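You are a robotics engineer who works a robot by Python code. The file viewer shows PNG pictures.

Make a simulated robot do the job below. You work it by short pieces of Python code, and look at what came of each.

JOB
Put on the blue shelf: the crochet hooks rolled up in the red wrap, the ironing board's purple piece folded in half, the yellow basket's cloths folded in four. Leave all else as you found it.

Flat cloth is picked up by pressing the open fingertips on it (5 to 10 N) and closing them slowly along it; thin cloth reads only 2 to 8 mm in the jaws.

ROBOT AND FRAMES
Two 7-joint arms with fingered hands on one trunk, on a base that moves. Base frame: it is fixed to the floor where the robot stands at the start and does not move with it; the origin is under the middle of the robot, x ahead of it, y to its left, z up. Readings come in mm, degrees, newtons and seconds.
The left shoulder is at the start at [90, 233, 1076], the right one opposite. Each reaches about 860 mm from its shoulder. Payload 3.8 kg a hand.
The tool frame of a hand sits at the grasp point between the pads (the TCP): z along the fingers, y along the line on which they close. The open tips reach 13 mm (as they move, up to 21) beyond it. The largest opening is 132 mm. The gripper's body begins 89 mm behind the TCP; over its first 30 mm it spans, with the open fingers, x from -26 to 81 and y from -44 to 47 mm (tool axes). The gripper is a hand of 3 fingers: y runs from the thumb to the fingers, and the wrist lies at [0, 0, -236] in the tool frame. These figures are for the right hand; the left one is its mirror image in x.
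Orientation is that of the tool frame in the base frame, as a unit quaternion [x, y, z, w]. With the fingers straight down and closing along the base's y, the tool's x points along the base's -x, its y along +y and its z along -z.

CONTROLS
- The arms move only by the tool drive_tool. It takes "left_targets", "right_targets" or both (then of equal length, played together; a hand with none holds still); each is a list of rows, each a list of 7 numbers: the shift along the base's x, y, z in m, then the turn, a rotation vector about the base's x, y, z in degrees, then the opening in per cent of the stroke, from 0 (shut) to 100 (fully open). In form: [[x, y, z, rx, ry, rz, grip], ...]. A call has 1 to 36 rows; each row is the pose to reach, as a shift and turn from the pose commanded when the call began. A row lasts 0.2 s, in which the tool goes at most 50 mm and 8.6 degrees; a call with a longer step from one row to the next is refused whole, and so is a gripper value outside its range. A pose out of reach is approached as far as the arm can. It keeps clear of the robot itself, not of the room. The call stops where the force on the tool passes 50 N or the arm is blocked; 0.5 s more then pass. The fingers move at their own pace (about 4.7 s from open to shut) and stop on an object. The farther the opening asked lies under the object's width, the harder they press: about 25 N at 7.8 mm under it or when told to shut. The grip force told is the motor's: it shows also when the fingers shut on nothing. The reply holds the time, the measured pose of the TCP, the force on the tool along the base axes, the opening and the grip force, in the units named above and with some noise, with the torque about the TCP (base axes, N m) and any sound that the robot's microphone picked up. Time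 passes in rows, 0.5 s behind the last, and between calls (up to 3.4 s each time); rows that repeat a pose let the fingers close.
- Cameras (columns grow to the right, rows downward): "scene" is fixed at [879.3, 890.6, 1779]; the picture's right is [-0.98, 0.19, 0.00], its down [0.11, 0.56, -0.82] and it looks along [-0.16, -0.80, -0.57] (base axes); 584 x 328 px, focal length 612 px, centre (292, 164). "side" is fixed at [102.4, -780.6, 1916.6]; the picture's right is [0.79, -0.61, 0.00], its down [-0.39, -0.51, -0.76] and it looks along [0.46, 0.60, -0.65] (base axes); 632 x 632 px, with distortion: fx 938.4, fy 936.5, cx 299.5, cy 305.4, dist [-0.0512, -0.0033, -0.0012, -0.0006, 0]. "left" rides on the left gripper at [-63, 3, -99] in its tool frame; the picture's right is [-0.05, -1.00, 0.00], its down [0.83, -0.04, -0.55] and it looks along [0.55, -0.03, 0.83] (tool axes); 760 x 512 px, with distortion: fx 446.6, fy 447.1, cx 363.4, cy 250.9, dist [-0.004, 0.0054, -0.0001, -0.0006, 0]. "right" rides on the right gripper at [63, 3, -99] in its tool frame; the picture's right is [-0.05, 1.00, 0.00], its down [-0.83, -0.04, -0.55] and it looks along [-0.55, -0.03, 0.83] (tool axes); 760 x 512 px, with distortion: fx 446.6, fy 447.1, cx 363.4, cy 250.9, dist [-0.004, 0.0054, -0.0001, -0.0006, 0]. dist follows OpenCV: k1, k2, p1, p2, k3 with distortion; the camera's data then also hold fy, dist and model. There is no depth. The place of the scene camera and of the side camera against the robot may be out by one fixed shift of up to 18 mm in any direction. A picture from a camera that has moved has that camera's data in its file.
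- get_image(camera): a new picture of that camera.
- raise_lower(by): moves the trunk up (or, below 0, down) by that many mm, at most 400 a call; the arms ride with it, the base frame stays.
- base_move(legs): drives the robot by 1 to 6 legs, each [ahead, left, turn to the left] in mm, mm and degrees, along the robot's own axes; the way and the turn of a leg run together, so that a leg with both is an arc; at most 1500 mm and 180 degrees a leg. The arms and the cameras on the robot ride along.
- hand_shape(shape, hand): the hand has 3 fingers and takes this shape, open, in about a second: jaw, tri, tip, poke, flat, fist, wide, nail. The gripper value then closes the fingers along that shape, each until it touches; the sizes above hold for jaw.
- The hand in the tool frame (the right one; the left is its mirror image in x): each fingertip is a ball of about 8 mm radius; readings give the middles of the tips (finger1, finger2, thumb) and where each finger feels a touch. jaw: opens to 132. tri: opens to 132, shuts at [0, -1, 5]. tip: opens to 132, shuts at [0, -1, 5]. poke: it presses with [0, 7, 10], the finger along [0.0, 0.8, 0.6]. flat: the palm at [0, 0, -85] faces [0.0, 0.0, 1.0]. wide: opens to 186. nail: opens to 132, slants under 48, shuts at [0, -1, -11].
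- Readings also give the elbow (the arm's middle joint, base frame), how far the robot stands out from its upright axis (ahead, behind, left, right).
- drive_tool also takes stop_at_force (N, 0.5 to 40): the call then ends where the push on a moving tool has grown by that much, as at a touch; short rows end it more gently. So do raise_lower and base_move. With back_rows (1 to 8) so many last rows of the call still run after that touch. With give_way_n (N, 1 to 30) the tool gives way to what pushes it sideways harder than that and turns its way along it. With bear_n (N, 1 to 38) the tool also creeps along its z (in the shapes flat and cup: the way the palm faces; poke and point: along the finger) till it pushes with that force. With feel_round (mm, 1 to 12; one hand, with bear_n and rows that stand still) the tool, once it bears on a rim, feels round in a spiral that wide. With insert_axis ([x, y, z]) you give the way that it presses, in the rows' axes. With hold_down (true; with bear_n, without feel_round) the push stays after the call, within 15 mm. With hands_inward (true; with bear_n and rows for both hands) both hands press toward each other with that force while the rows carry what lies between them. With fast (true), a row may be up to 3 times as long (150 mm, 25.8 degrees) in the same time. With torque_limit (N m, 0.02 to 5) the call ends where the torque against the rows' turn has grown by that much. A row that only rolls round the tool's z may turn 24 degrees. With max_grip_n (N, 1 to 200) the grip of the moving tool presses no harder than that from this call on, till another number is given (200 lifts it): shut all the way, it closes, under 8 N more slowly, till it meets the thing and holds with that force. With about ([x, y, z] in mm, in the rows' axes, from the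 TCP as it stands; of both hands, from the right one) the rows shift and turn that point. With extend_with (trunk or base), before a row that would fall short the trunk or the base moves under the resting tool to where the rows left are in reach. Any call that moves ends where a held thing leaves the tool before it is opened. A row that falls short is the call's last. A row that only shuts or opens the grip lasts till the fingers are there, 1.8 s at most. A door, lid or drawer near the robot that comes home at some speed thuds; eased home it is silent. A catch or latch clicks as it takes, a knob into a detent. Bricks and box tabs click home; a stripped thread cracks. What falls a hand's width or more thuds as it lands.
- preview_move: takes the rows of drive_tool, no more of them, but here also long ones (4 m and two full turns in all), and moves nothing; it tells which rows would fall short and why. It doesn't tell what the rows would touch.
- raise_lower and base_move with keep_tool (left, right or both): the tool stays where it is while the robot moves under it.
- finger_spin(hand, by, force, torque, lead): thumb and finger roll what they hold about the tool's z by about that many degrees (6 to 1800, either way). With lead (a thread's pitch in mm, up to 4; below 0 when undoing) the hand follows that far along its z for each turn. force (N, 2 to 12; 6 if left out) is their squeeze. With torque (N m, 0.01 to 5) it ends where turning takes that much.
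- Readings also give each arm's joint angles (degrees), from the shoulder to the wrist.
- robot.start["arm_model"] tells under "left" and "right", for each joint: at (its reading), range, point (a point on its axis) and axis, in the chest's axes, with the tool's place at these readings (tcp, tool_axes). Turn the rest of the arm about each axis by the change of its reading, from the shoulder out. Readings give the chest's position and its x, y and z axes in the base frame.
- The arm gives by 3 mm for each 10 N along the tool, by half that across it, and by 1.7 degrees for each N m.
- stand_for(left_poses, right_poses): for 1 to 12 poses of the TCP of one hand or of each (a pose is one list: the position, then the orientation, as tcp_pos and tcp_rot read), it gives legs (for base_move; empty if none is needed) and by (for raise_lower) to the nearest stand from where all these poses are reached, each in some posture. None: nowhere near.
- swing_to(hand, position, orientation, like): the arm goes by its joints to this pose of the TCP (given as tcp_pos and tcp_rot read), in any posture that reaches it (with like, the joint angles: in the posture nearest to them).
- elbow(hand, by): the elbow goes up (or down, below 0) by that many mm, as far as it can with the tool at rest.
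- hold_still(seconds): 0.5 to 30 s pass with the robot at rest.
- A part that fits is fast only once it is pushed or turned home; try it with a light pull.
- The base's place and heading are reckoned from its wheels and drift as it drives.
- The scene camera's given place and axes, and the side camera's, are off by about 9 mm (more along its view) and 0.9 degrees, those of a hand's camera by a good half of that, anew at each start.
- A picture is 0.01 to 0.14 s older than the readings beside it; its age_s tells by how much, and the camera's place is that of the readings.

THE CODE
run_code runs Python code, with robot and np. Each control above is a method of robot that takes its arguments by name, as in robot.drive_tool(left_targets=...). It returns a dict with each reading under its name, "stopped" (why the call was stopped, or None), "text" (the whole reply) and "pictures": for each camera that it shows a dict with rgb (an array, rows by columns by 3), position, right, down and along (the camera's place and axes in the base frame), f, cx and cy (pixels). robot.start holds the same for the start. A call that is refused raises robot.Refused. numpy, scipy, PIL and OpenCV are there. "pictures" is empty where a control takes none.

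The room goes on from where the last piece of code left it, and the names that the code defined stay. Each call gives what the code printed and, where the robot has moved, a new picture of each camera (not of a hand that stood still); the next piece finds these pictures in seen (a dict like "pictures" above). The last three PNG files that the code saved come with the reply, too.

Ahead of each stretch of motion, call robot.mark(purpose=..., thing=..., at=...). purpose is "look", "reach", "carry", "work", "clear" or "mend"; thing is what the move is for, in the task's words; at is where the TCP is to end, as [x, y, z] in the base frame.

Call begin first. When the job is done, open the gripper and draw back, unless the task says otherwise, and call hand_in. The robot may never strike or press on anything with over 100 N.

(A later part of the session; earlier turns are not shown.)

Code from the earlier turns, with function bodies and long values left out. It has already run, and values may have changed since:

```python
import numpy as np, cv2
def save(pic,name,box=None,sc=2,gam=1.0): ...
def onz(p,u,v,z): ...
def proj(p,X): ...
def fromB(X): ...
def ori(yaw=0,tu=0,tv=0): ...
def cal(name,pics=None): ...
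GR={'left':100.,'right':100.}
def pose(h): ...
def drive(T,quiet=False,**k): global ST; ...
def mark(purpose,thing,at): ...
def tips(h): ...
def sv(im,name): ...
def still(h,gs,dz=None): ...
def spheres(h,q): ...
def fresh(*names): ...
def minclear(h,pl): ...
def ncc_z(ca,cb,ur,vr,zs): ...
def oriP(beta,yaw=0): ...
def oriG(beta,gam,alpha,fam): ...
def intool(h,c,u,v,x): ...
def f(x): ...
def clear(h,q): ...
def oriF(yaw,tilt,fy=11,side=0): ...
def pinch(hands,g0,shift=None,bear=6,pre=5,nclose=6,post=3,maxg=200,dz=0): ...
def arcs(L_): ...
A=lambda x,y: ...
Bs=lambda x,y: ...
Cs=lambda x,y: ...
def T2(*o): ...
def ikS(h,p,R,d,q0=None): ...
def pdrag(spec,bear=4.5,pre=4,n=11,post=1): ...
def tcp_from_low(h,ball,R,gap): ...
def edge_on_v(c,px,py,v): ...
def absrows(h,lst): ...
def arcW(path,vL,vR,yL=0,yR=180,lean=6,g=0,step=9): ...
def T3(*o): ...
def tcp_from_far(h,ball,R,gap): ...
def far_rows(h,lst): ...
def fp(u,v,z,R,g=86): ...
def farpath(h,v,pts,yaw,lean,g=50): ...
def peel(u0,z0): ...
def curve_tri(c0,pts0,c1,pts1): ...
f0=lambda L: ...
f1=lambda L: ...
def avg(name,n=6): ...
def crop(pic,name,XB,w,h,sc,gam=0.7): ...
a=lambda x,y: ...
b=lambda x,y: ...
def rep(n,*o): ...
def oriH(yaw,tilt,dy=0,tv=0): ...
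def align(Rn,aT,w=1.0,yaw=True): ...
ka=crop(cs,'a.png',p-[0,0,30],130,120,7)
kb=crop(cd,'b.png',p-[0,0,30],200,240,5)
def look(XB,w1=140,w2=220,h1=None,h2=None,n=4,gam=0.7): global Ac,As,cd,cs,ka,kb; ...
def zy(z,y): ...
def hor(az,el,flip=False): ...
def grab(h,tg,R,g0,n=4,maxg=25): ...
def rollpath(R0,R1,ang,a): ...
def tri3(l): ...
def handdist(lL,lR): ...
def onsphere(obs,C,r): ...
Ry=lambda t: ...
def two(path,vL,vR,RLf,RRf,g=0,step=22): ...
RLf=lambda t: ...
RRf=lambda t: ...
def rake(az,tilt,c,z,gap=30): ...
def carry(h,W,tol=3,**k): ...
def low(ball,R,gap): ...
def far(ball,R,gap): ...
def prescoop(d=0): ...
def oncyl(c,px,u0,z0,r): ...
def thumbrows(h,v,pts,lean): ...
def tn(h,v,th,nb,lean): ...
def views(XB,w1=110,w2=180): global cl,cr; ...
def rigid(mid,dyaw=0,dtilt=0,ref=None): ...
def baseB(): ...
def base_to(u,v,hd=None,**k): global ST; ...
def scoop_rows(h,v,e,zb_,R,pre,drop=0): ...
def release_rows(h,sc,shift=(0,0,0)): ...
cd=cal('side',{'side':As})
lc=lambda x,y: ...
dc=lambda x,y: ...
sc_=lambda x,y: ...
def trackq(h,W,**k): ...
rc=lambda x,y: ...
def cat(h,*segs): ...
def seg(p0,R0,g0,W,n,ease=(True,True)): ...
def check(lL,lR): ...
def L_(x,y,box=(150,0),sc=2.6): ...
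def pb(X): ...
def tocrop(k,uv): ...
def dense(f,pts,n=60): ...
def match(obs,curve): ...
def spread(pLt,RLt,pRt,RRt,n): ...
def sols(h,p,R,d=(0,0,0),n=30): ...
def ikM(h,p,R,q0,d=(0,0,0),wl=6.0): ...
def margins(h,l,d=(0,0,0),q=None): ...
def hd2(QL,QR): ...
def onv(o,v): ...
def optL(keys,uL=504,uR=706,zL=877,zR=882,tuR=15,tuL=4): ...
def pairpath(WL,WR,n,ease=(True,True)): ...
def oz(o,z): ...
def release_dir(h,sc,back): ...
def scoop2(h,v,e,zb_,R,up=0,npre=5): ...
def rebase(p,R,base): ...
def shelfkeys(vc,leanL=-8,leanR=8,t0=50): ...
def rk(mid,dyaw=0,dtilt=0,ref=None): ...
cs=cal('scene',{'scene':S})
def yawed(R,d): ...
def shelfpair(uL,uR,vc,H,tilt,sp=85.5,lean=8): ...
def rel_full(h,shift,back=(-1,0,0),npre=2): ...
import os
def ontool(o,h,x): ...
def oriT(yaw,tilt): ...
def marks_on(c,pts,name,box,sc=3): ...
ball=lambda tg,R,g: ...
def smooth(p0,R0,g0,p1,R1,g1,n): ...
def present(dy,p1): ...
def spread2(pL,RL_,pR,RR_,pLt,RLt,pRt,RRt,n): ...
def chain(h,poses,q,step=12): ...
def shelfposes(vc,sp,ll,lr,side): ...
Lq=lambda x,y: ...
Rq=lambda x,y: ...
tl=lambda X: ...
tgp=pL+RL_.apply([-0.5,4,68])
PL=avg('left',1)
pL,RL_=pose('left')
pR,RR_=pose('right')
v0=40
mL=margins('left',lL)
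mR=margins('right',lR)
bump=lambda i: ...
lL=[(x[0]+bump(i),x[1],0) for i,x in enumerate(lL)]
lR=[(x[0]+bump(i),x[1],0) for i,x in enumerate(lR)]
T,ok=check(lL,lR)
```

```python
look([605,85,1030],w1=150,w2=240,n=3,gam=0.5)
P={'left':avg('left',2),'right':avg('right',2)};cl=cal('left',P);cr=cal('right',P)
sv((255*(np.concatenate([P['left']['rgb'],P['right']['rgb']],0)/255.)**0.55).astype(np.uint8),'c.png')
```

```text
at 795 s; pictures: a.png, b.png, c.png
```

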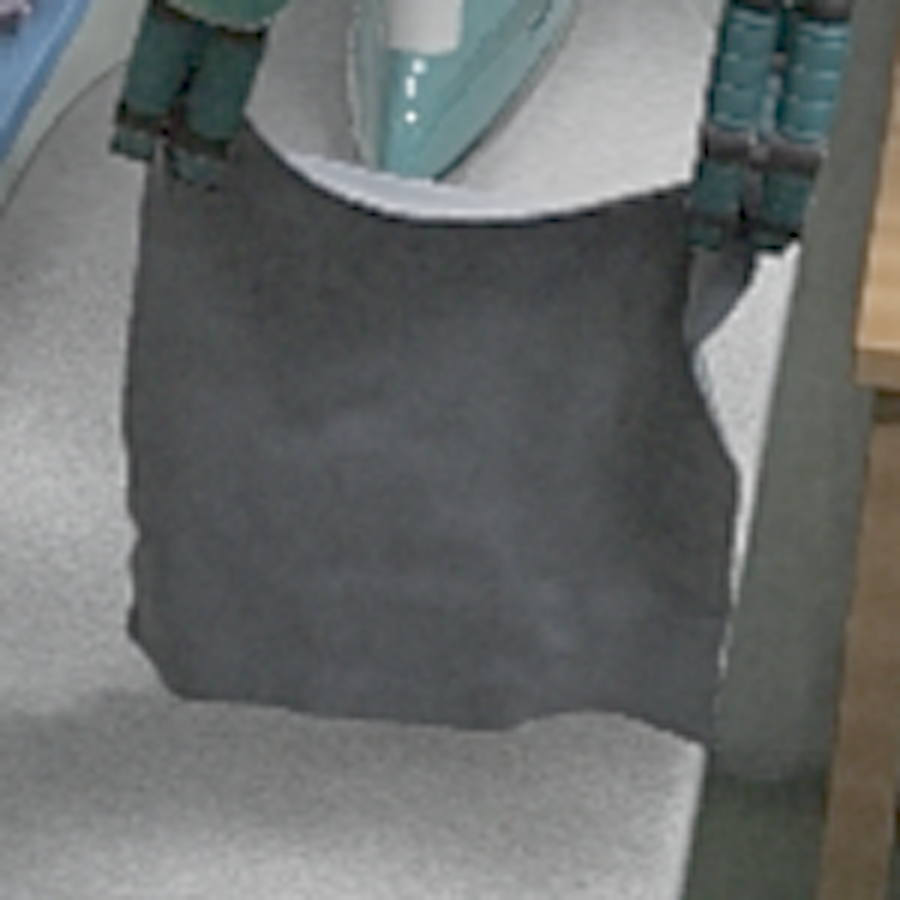

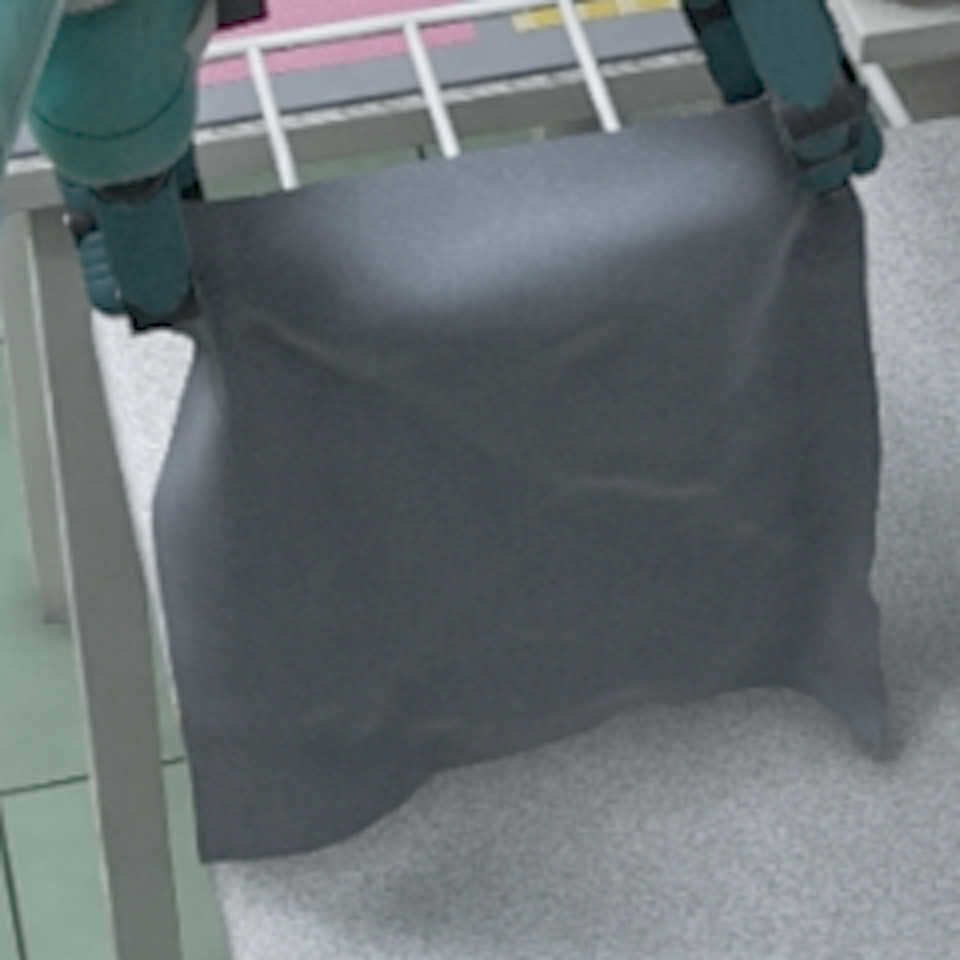

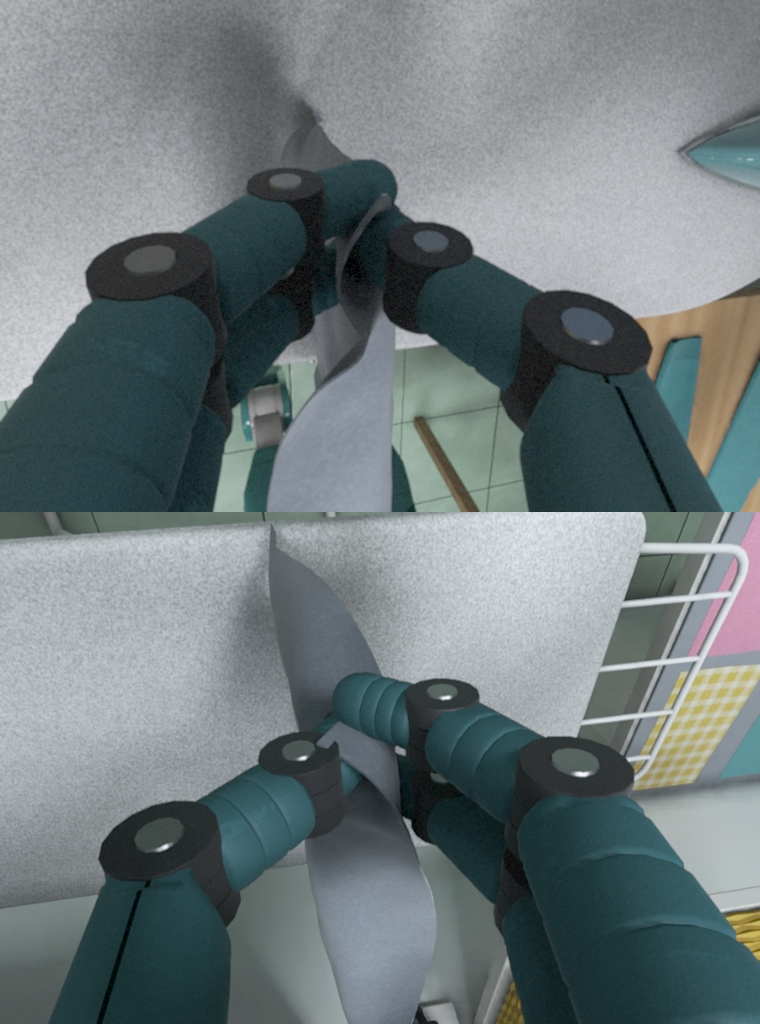

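```python
print('far bottom',T3(a(128,635),b(880,755)),T3(b(880,755),(cl,318,120)))
print('near bottom',T3(a(708,748),b(200,862)),T3(b(200,862),(cr,272,10)))
eD=dense(b,[(200,862),(300,855),(380,820),(435,772),(560,740),(640,705),(780,688),(840,720),(880,755)],200)
match([a(600,712),a(500,730),a(400,722),a(290,708),a(180,698)],eD)
eN=dense(b,[(190,335),(192,370),(170,450),(153,510),(165,620),(185,760),(200,862)],200)
print('near side');match([a(752,285),a(715,330),a(698,360),a(738,470),a(730,600)],eN)
for h in('left','right'): print(h,((proj(cs,fromB(tips(h)))-ka[:2])*ka[2]).round().tolist(),((proj(cd,fromB(tips(h)))-kb[:2])*kb[2]).round().tolist())
print('edge',oz(a(703,760),879),oz(b(215,880),880),oz((cr,272,10),858),oz((cr,500,2),858))
```

```text
far bottom (array([734.6,  50.3, 900.3]), [3.2, 3.2]) (array([731.3,  56.9, 891.3]), [2.8, 2.8])
near bottom (array([506. ,  64.8, 893.3]), [0.2, 0.2]) (array([505.9,  61.2, 898.5]), [0.5, 0.5])
(array([549. ,  58.9, 899.4]), 0.1, 37)
(array([584.8,  76.8, 898.6]), 0.2, 68)
(array([622.9,  80.6, 899.2]), 0.2, 99)
(array([664.9,  85.6, 903. ]), 0.3, 133)
(array([708.9,  83.3, 899.2]), 0.1, 168)
near side
(array([ 505.8,   59.1, 1096.5]), 0.0, 46)
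(array([ 515.6,   86. , 1093. ]), 0.0, 21)
(array([ 519.6,  101.3, 1089.7]), 0.0, 9)
(array([ 503.2,   90. , 1038.8]), 0.0, 67)
(array([503.1,  64. , 963.3]), 0.0, 150)
left [[137.0, 153.0], [197.0, 181.0], [171.0, 155.0]] [[868.0, 171.0], [792.0, 196.0], [833.0, 186.0]]
right [[771.0, 221.0], [701.0, 209.0], [738.0, 209.0]] [[126.0, 299.0], [207.0, 277.0], [169.0, 303.0]]
edge [508.3  54.4 879. ] [510.4  66.3 880. ] [514.3  59.8 858. ] [522.3 238.  858. ]
at 795 s; pictures: none, as the robot has not moved
```

```python
def optR(keys,uL,uR,zL=877,zR=882,tuL=15,tuR=3):
    WL=[(np.array([uL,v,zL+H]),ori(90,tuL,tf),0) for v,H,tn_,tf in keys]
    WR=[(np.array([uR,v,zR+H]),ori(90,tuR,tn_),0) for v,H,tn_,tf in keys]
    return WL,WR
WL,WR=optR([(70,253,7,-15),(50,241,6,-16),(18,235,4,-18),(-12,214,0,-21),(-92,128,-14,-28)],uL=698,uR=496,zL=875,zR=884)
lL,lR=pairpath(WL,WR,20)
T,ok=check(lL,lR)
if ok:
    mark('work','dark grey cloth',[597,-92,1008])
    r=drive(T)
    look([600,-30,920],w1=150,w2=260,n=1,gam=0.55)
    P=fresh('left','right');cl=cal('left',P);cr=cal('right',P)
    sv((255*(np.concatenate([P['left']['rgb'],P['right']['rgb']],0)/255.)**0.55).astype(np.uint8),'c.png')
```

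```text
left 20 step 13 turn 1.0 clear ((24, 'cam', 'blue', 17), 0.0)
right 20 step 13 turn 1.5 clear ((221, 'fing', 'iron', 19), 0.0)
hands 68 [ 118.   27. -108.   61.  -48.   42.  -46.] [ 134.   43. -112.  106.  115.  -73.  -15.]
every row is in reach
t 799.3 stopped: None
left B [ 697.1  -91.5 1002.9] z [0.25, -0.46, -0.85] y [0.06, 0.88, -0.46] F [-1.5  2.   0.5] gap 0.0 grip 25.0 
   q [117.4, 27.3, -107.7, 61.5, -47.9, 41.7, -45.6] elbow [ 433.   222.6 1277.1] tips [[-11.6, 0.1, 5.2], [11.7, 3.2, 5.5], [-0.2, -2.0, 2.8]]
right B [ 495.5  -92.2 1011.8] z [0.05, -0.24, -0.97] y [0.0, 0.97, -0.24] F [-0.3  0.5  0.1] gap 0.0 grip 25.3 
   q [133.5, 42.8, -112.4, 106.3, 114.7, -72.8, -15.2] elbow [ 377.3 -280.  1374.9] tips [[12.0, -1.6, 4.1], [-11.6, 0.8, 5.2], [0.3, -6.4, 4.1]]
  > left joints allow a turn about the tool's z of: [130.0, -250.0]
  > right joints allow a turn about the tool's z of: [210.0, -160.0]
at 799 s; pictures: scene, right, left, side, a.png, b.png, c.png
```

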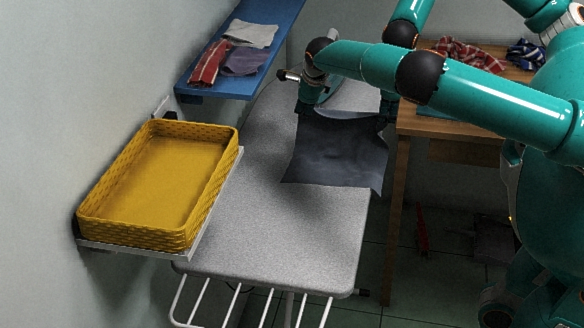

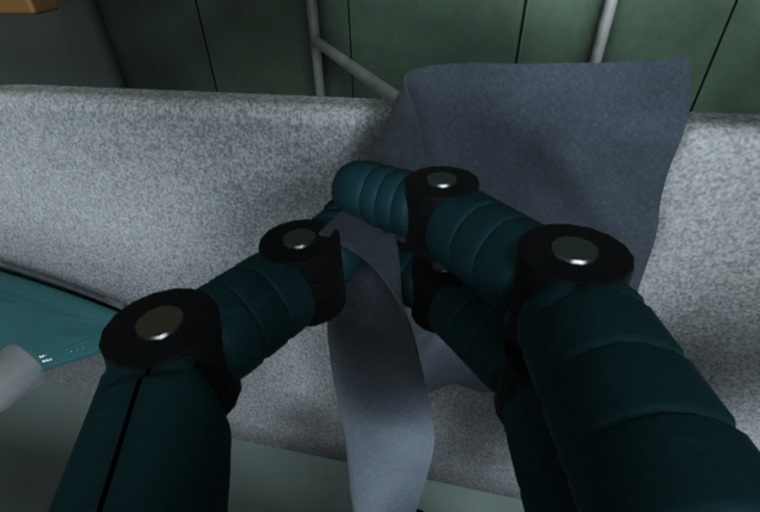

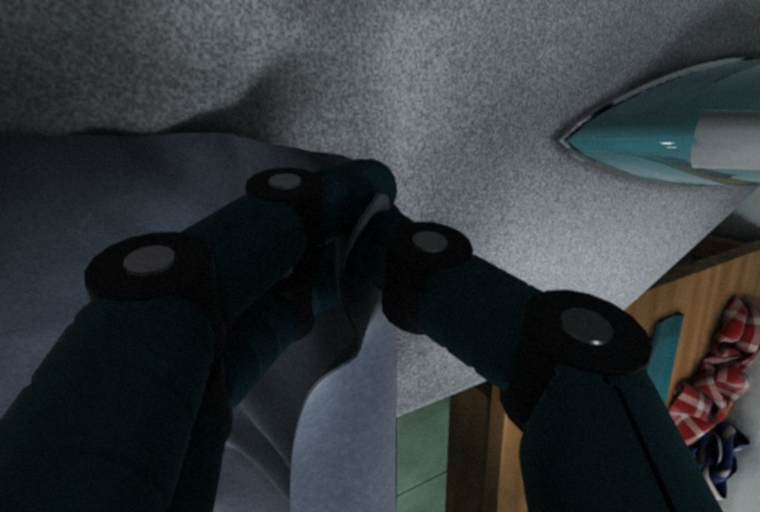

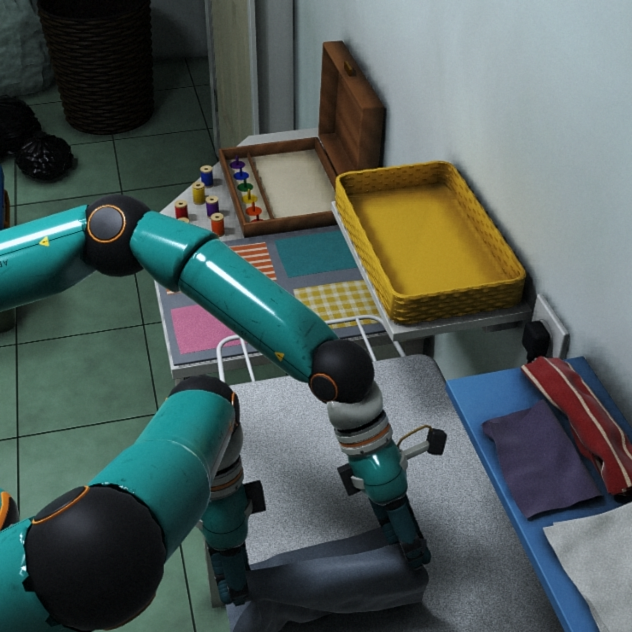

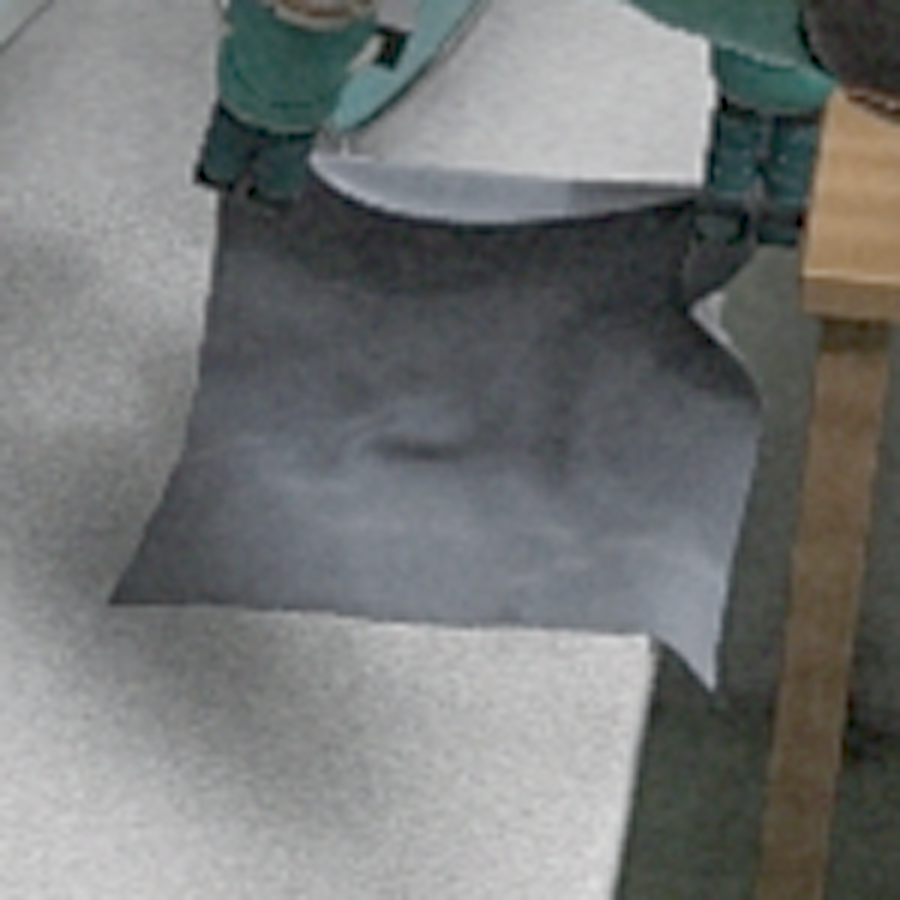

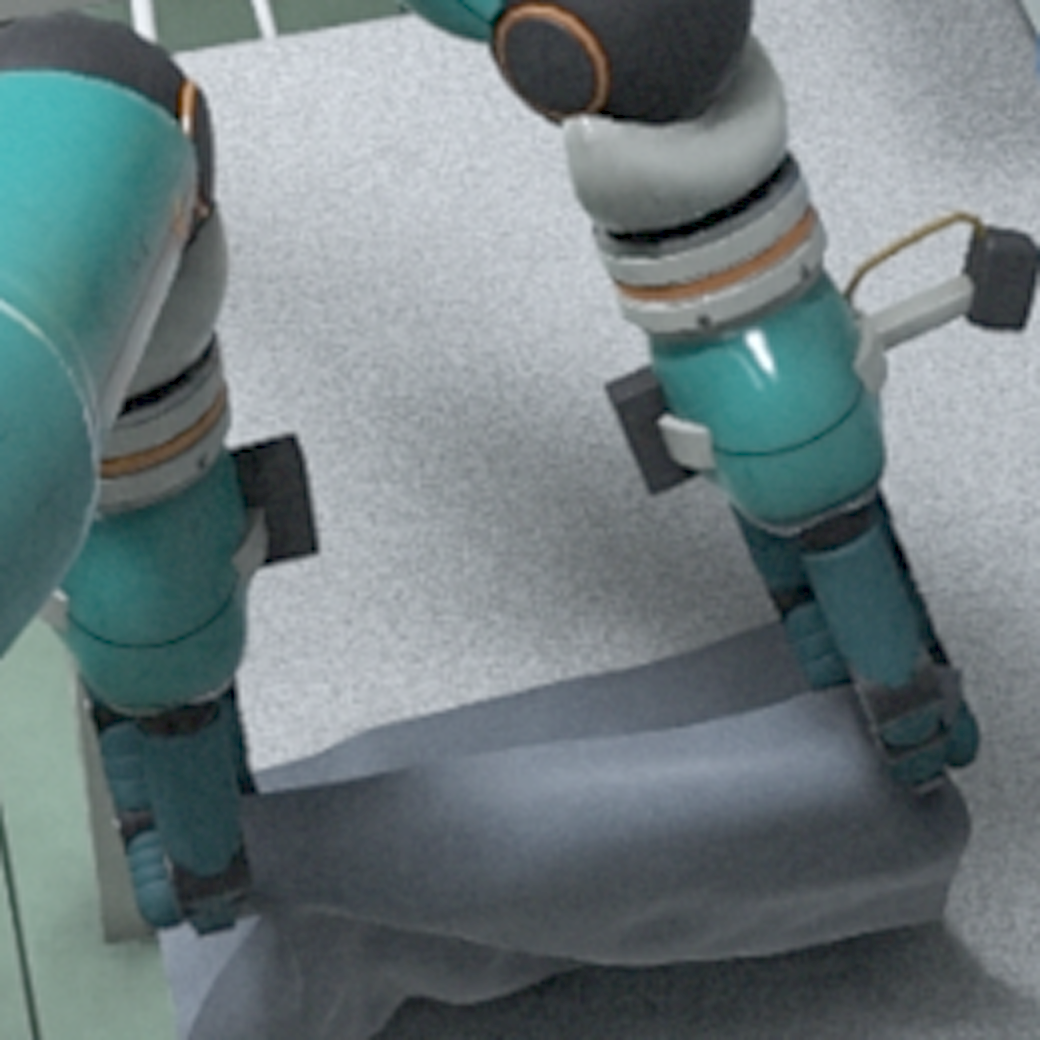

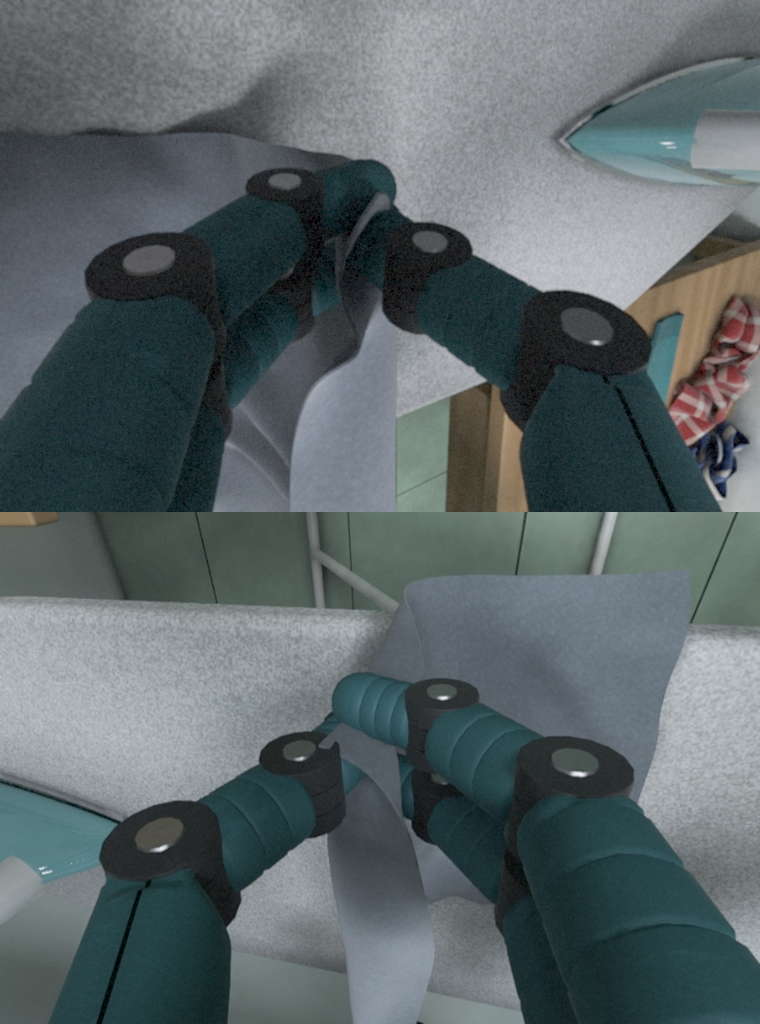

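```python
print('scene',[oz(a(*p),886).tolist() for p in((110,603),(250,606),(400,620),(550,630),(648,635),(185,450))])
print('side',[oz(b(*p),886).tolist() for p in((260,770),(360,735),(520,693),(680,655),(780,622))])
print('near corner',T3(a(714,692),(cr,688,59)))
print('right',[oz((cr,*p),884).tolist() for p in((688,115),(665,180),(655,240),(640,285),(560,63),(420,67))],'edge',oz((cr,250,93),860),oz((cr,740,113),860))
print('left far edge',[oz((cl,*p),879).tolist() for p in((0,133),(100,135),(200,132))])
```

```text
scene [[722.6, 53.4, 886.0], [667.9, 43.9, 886.0], [608.4, 40.7, 886.0], [549.8, 34.9, 886.0], [511.9, 30.2, 886.0], [715.8, -56.3, 886.0]]
side [[528.4, 26.9, 886.0], [562.3, 32.5, 886.0], [616.3, 36.3, 886.0], [671.0, 38.6, 886.0], [706.8, 43.6, 886.0]]
near corner (array([487.6,  25.8, 859.6]), [3.4, 3.4])
right [[508.4, 24.5, 884.0], [540.4, 25.6, 884.0], [575.5, 31.9, 884.0], [606.9, 33.8, 884.0], [486.9, -32.9, 884.0], [489.1, -94.6, 884.0]] edge [ 511.3 -198.5  860. ] [515.3  55.8 860. ]
left far edge [[720.0, 0.2, 879.0], [717.4, -32.7, 879.0], [716.4, -72.7, 879.0]]
at 799 s; pictures: none, as the robot has not moved
```

```python
keys=[(-64,112,-18,-29),(-32,81,-23,-30),(-5,46,-27,-30),(11,23,-29,-30)]
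WL,WR=optR(keys,uL=700,uR=496)
for i,w in enumerate(WL): w[0][1]+=11*(i+1)/4
for i,w in enumerate(WR): w[0][1]-=11*(i+1)/4
lL,lR=pairpath(WL,WR,13)
T,ok=check(lL,lR)
if ok:
    mark('work','dark grey cloth',[598,11,903])
    r=drive(T)
    look([600,-30,900],w1=150,w2=260,n=1,gam=0.55)
    P=fresh('left','right');cl=cal('left',P);cr=cal('right',P)
    sv((255*(np.concatenate([P['left']['rgb'],P['right']['rgb']],0)/255.)**0.55).astype(np.uint8),'c.png')
```

```text
left 13 step 14 turn 0.4 clear ((22, 'cam', 'blue', 2), 0.0)
right 13 step 13 turn 1.6 clear ((225, 'fing', 'iron', 0), 0.0)
hands 44 [ 104.   40. -108.   71.  -51.   32.  -57.] [ 124.   10. -116.   81.  115.  -80.   -9.]
every row is in reach
t 802.5 stopped: None
left B [700.1  22.2 899.9] z [0.25, -0.49, -0.83] y [0.07, 0.87, -0.49] F [-3.   1.9  0.7] gap 0.0 grip 25.1 
   q [104.9, 40.1, -108.9, 71.3, -49.8, 31.7, -57.2] elbow [ 435.2  312.3 1225. ] tips [[-11.6, 0.1, 5.2], [11.7, 3.2, 5.5], [-0.2, -2.0, 2.8]]
right B [496.6   0.4 905.3] z [0.05, -0.48, -0.87] y [0.01, 0.88, -0.48] F [1.2 1.1 0.1] gap 0.0 grip 24.9 
   q [124.6, 10.3, -115.5, 81.0, 114.8, -79.6, -8.9] elbow [ 405.7 -117.8 1283.1] tips [[12.0, -1.6, 4.1], [-11.6, 0.8, 5.2], [0.7, -4.2, 4.0]]
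  > left joints allow a turn about the tool's z of: [120.0, -280.0]
  > right joints allow a turn about the tool's z of: [200.0, -160.0]
at 803 s; pictures: scene, right, left, side, a.png, b.png, c.png
```

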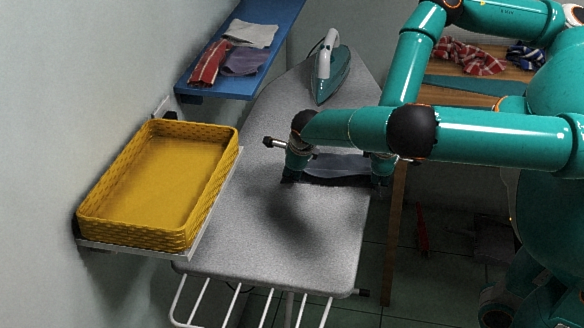

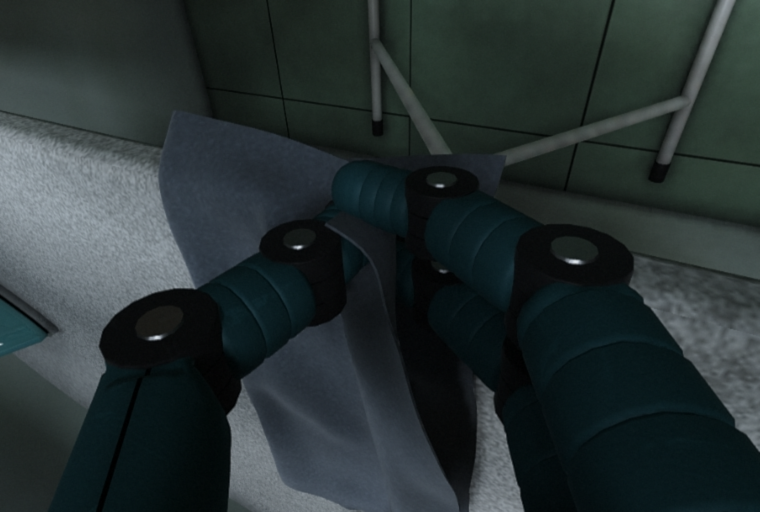

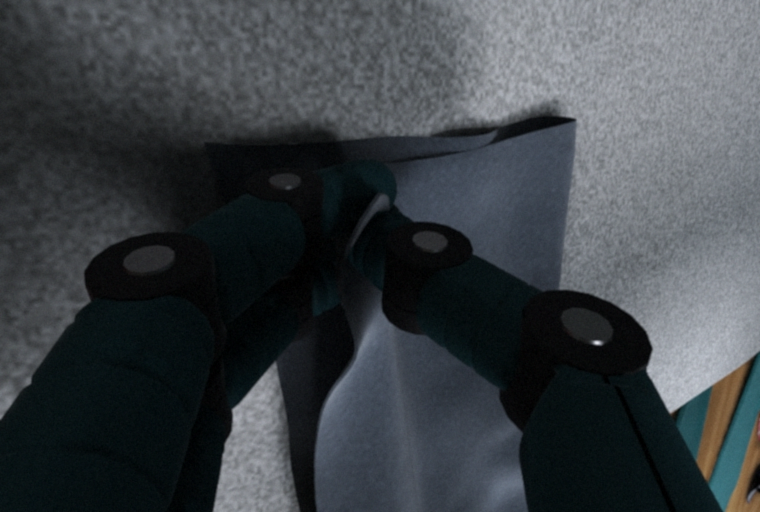

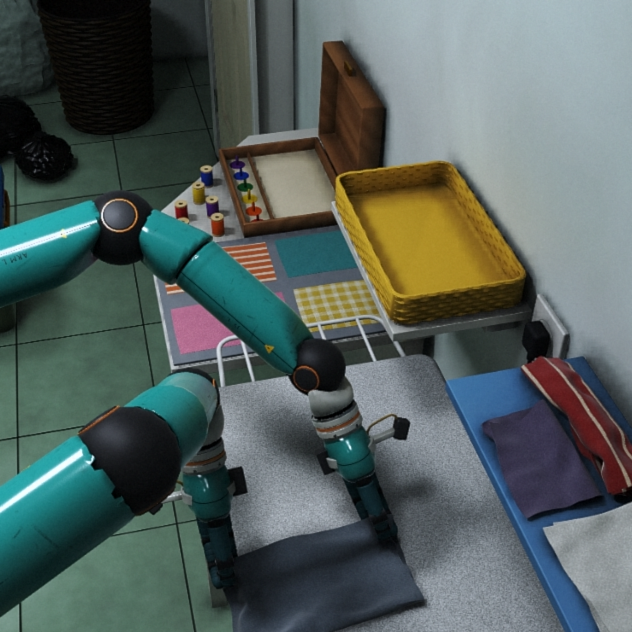

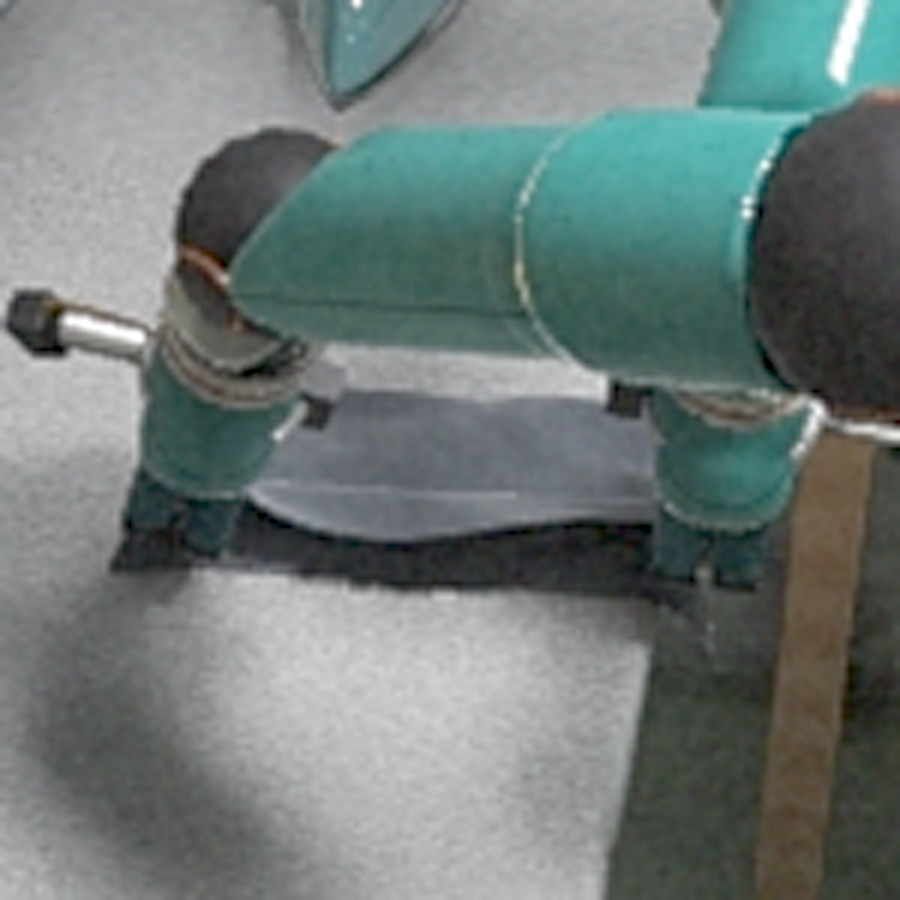

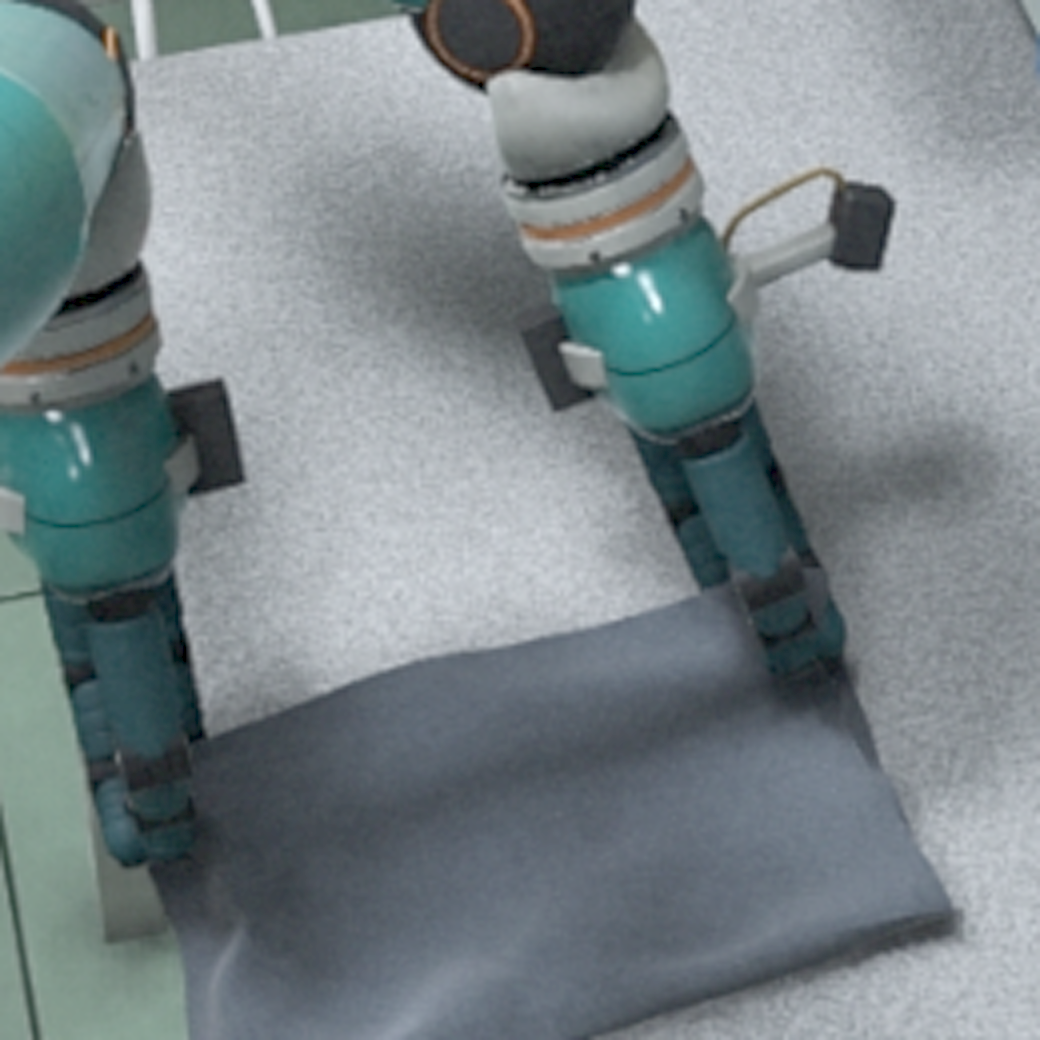

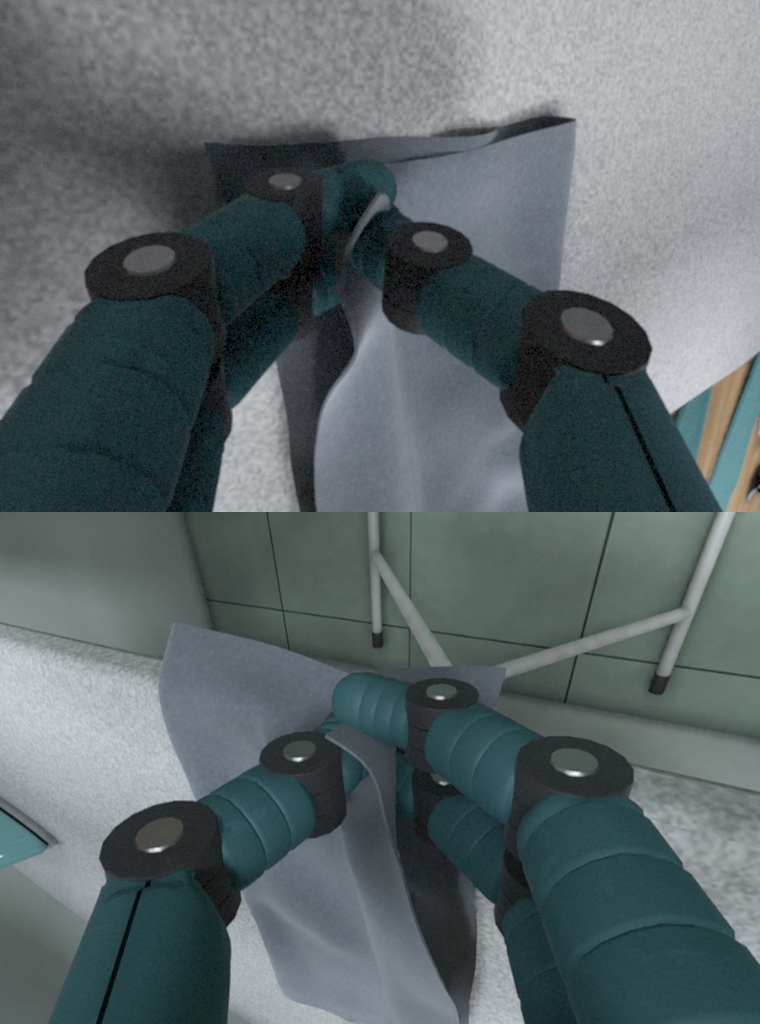

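```python
views([600,-30,884],w1=130,w2=240)
print(pose('left')[0],pose('right')[0],baseB(),GR)
```

```text
[700.1  22.2 899.9] [496.6   0.4 905.3] (np.float64(74.73918032218307), np.float64(6.379257383755789), -0.8000000000000007) {'left': 0.0, 'right': 0.0}
at 803 s; pictures: a.png, b.png, c.png
```

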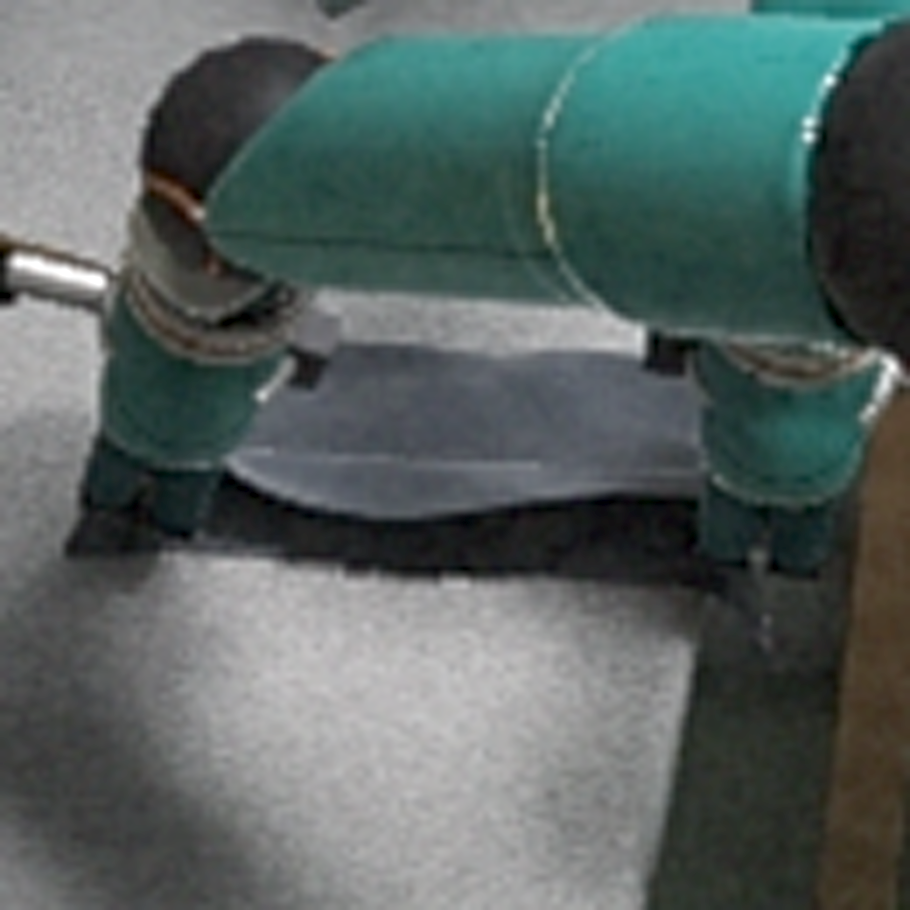

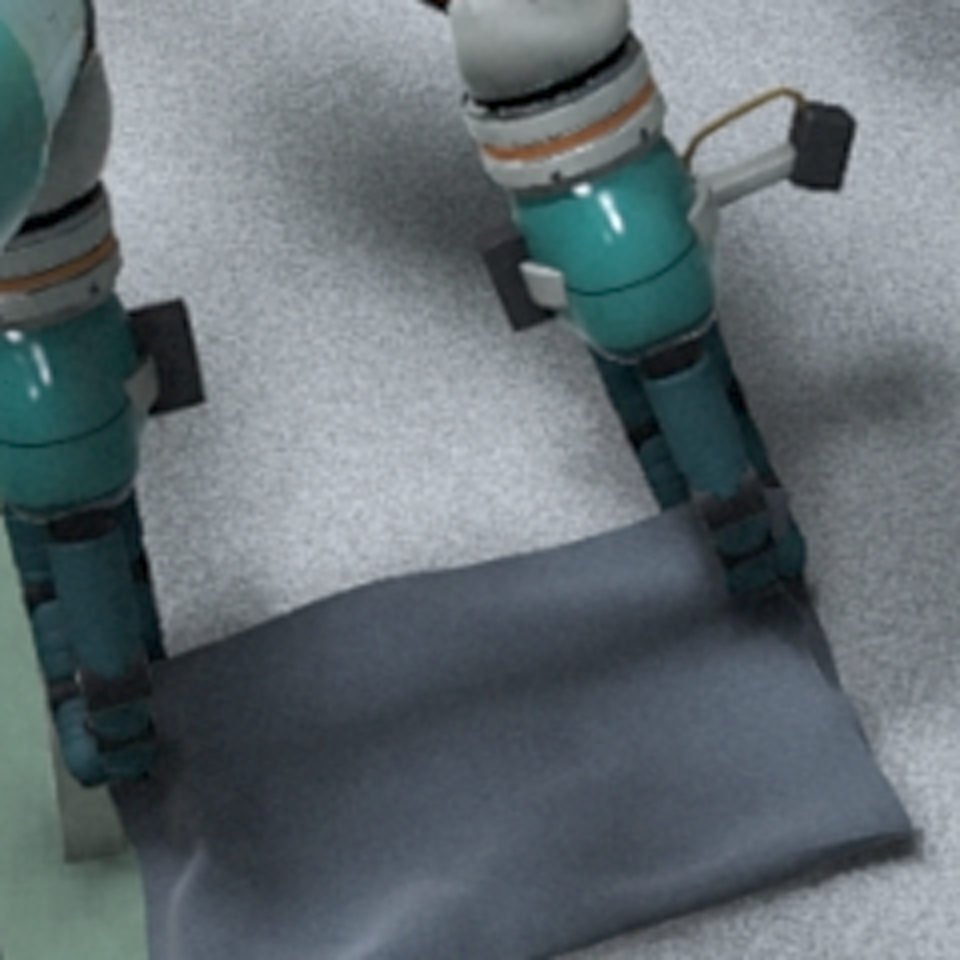

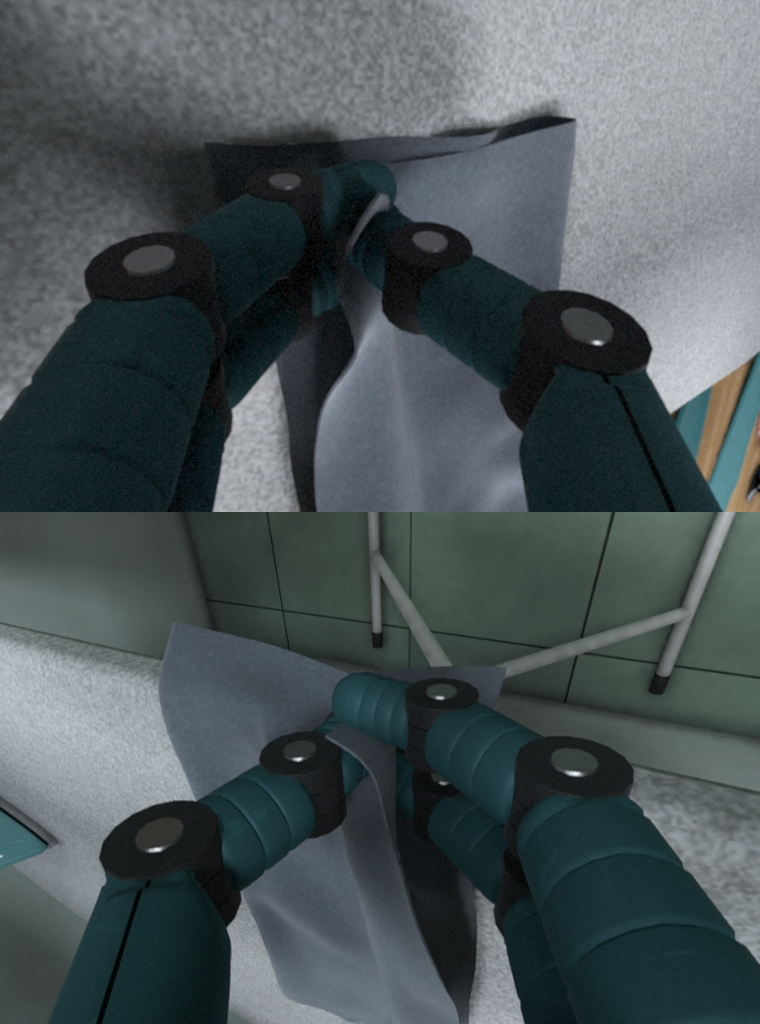

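```python
P=fresh('left','right');cl=cal('left',P);cr=cal('right',P)
save(P['left'],'a.png',box=(180,90,620,400),sc=2.6,gam=0.55)
save(P['right'],'b.png',box=(140,90,560,512),sc=2.6,gam=0.55)
print('far lower',onz(cl,205,143,878),'far fold',onz(cl,575,119,884))
for px in [(300,512),(280,360)]: print('lower edge',onz(cl,*px,878))
for px in [(560,280),(527,470)]: print('fold',onz(cl,*px,884))
print('near lower',onz(cr,505,155,878),onz(cr,505,155,870),'near fold',onz(cr,175,111,880),onz(cr,175,111,870))
for px in [(473,400),(470,500)]: print('lower edge',onz(cr,*px,883))
for px in [(160,180),(205,310),(283,483)]: print('fold',onz(cr,*px,888))
print(tips('left').round(1),tips('right').round(1))
```

```text
far lower [ 685.2 -240.2  878. ] far fold [ 630.4 -363.4  884. ]
lower edge [ 558.1 -200.9  878. ]
lower edge [ 618.3 -225.4  878. ]
fold [ 567.1 -340.1  884. ]
fold [ 475.1 -293.4  884. ]
near lower [ 453.7 -168.2  878. ] [ 456.6 -171.1  870. ] near fold [ 406.7 -277.4  880. ] [ 406.  -291.3  870. ]
lower edge [ 544.9 -206.7  883. ]
lower edge [ 618.5 -233.5  883. ]
fold [ 426.3 -299.1  888. ]
fold [ 492.7 -332.2  888. ]
fold [ 652.3 -389.1  888. ]
[[712.6  20.4 898.4]
 [690.4  21.5 890.8]
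 [700.9  19.1 898.6]] [[484.9  -3.2 901.9]
 [508.5  -1.3 901. ]
 [496.1  -5.3 903.8]]
at 803 s; pictures: a.png, b.png
```

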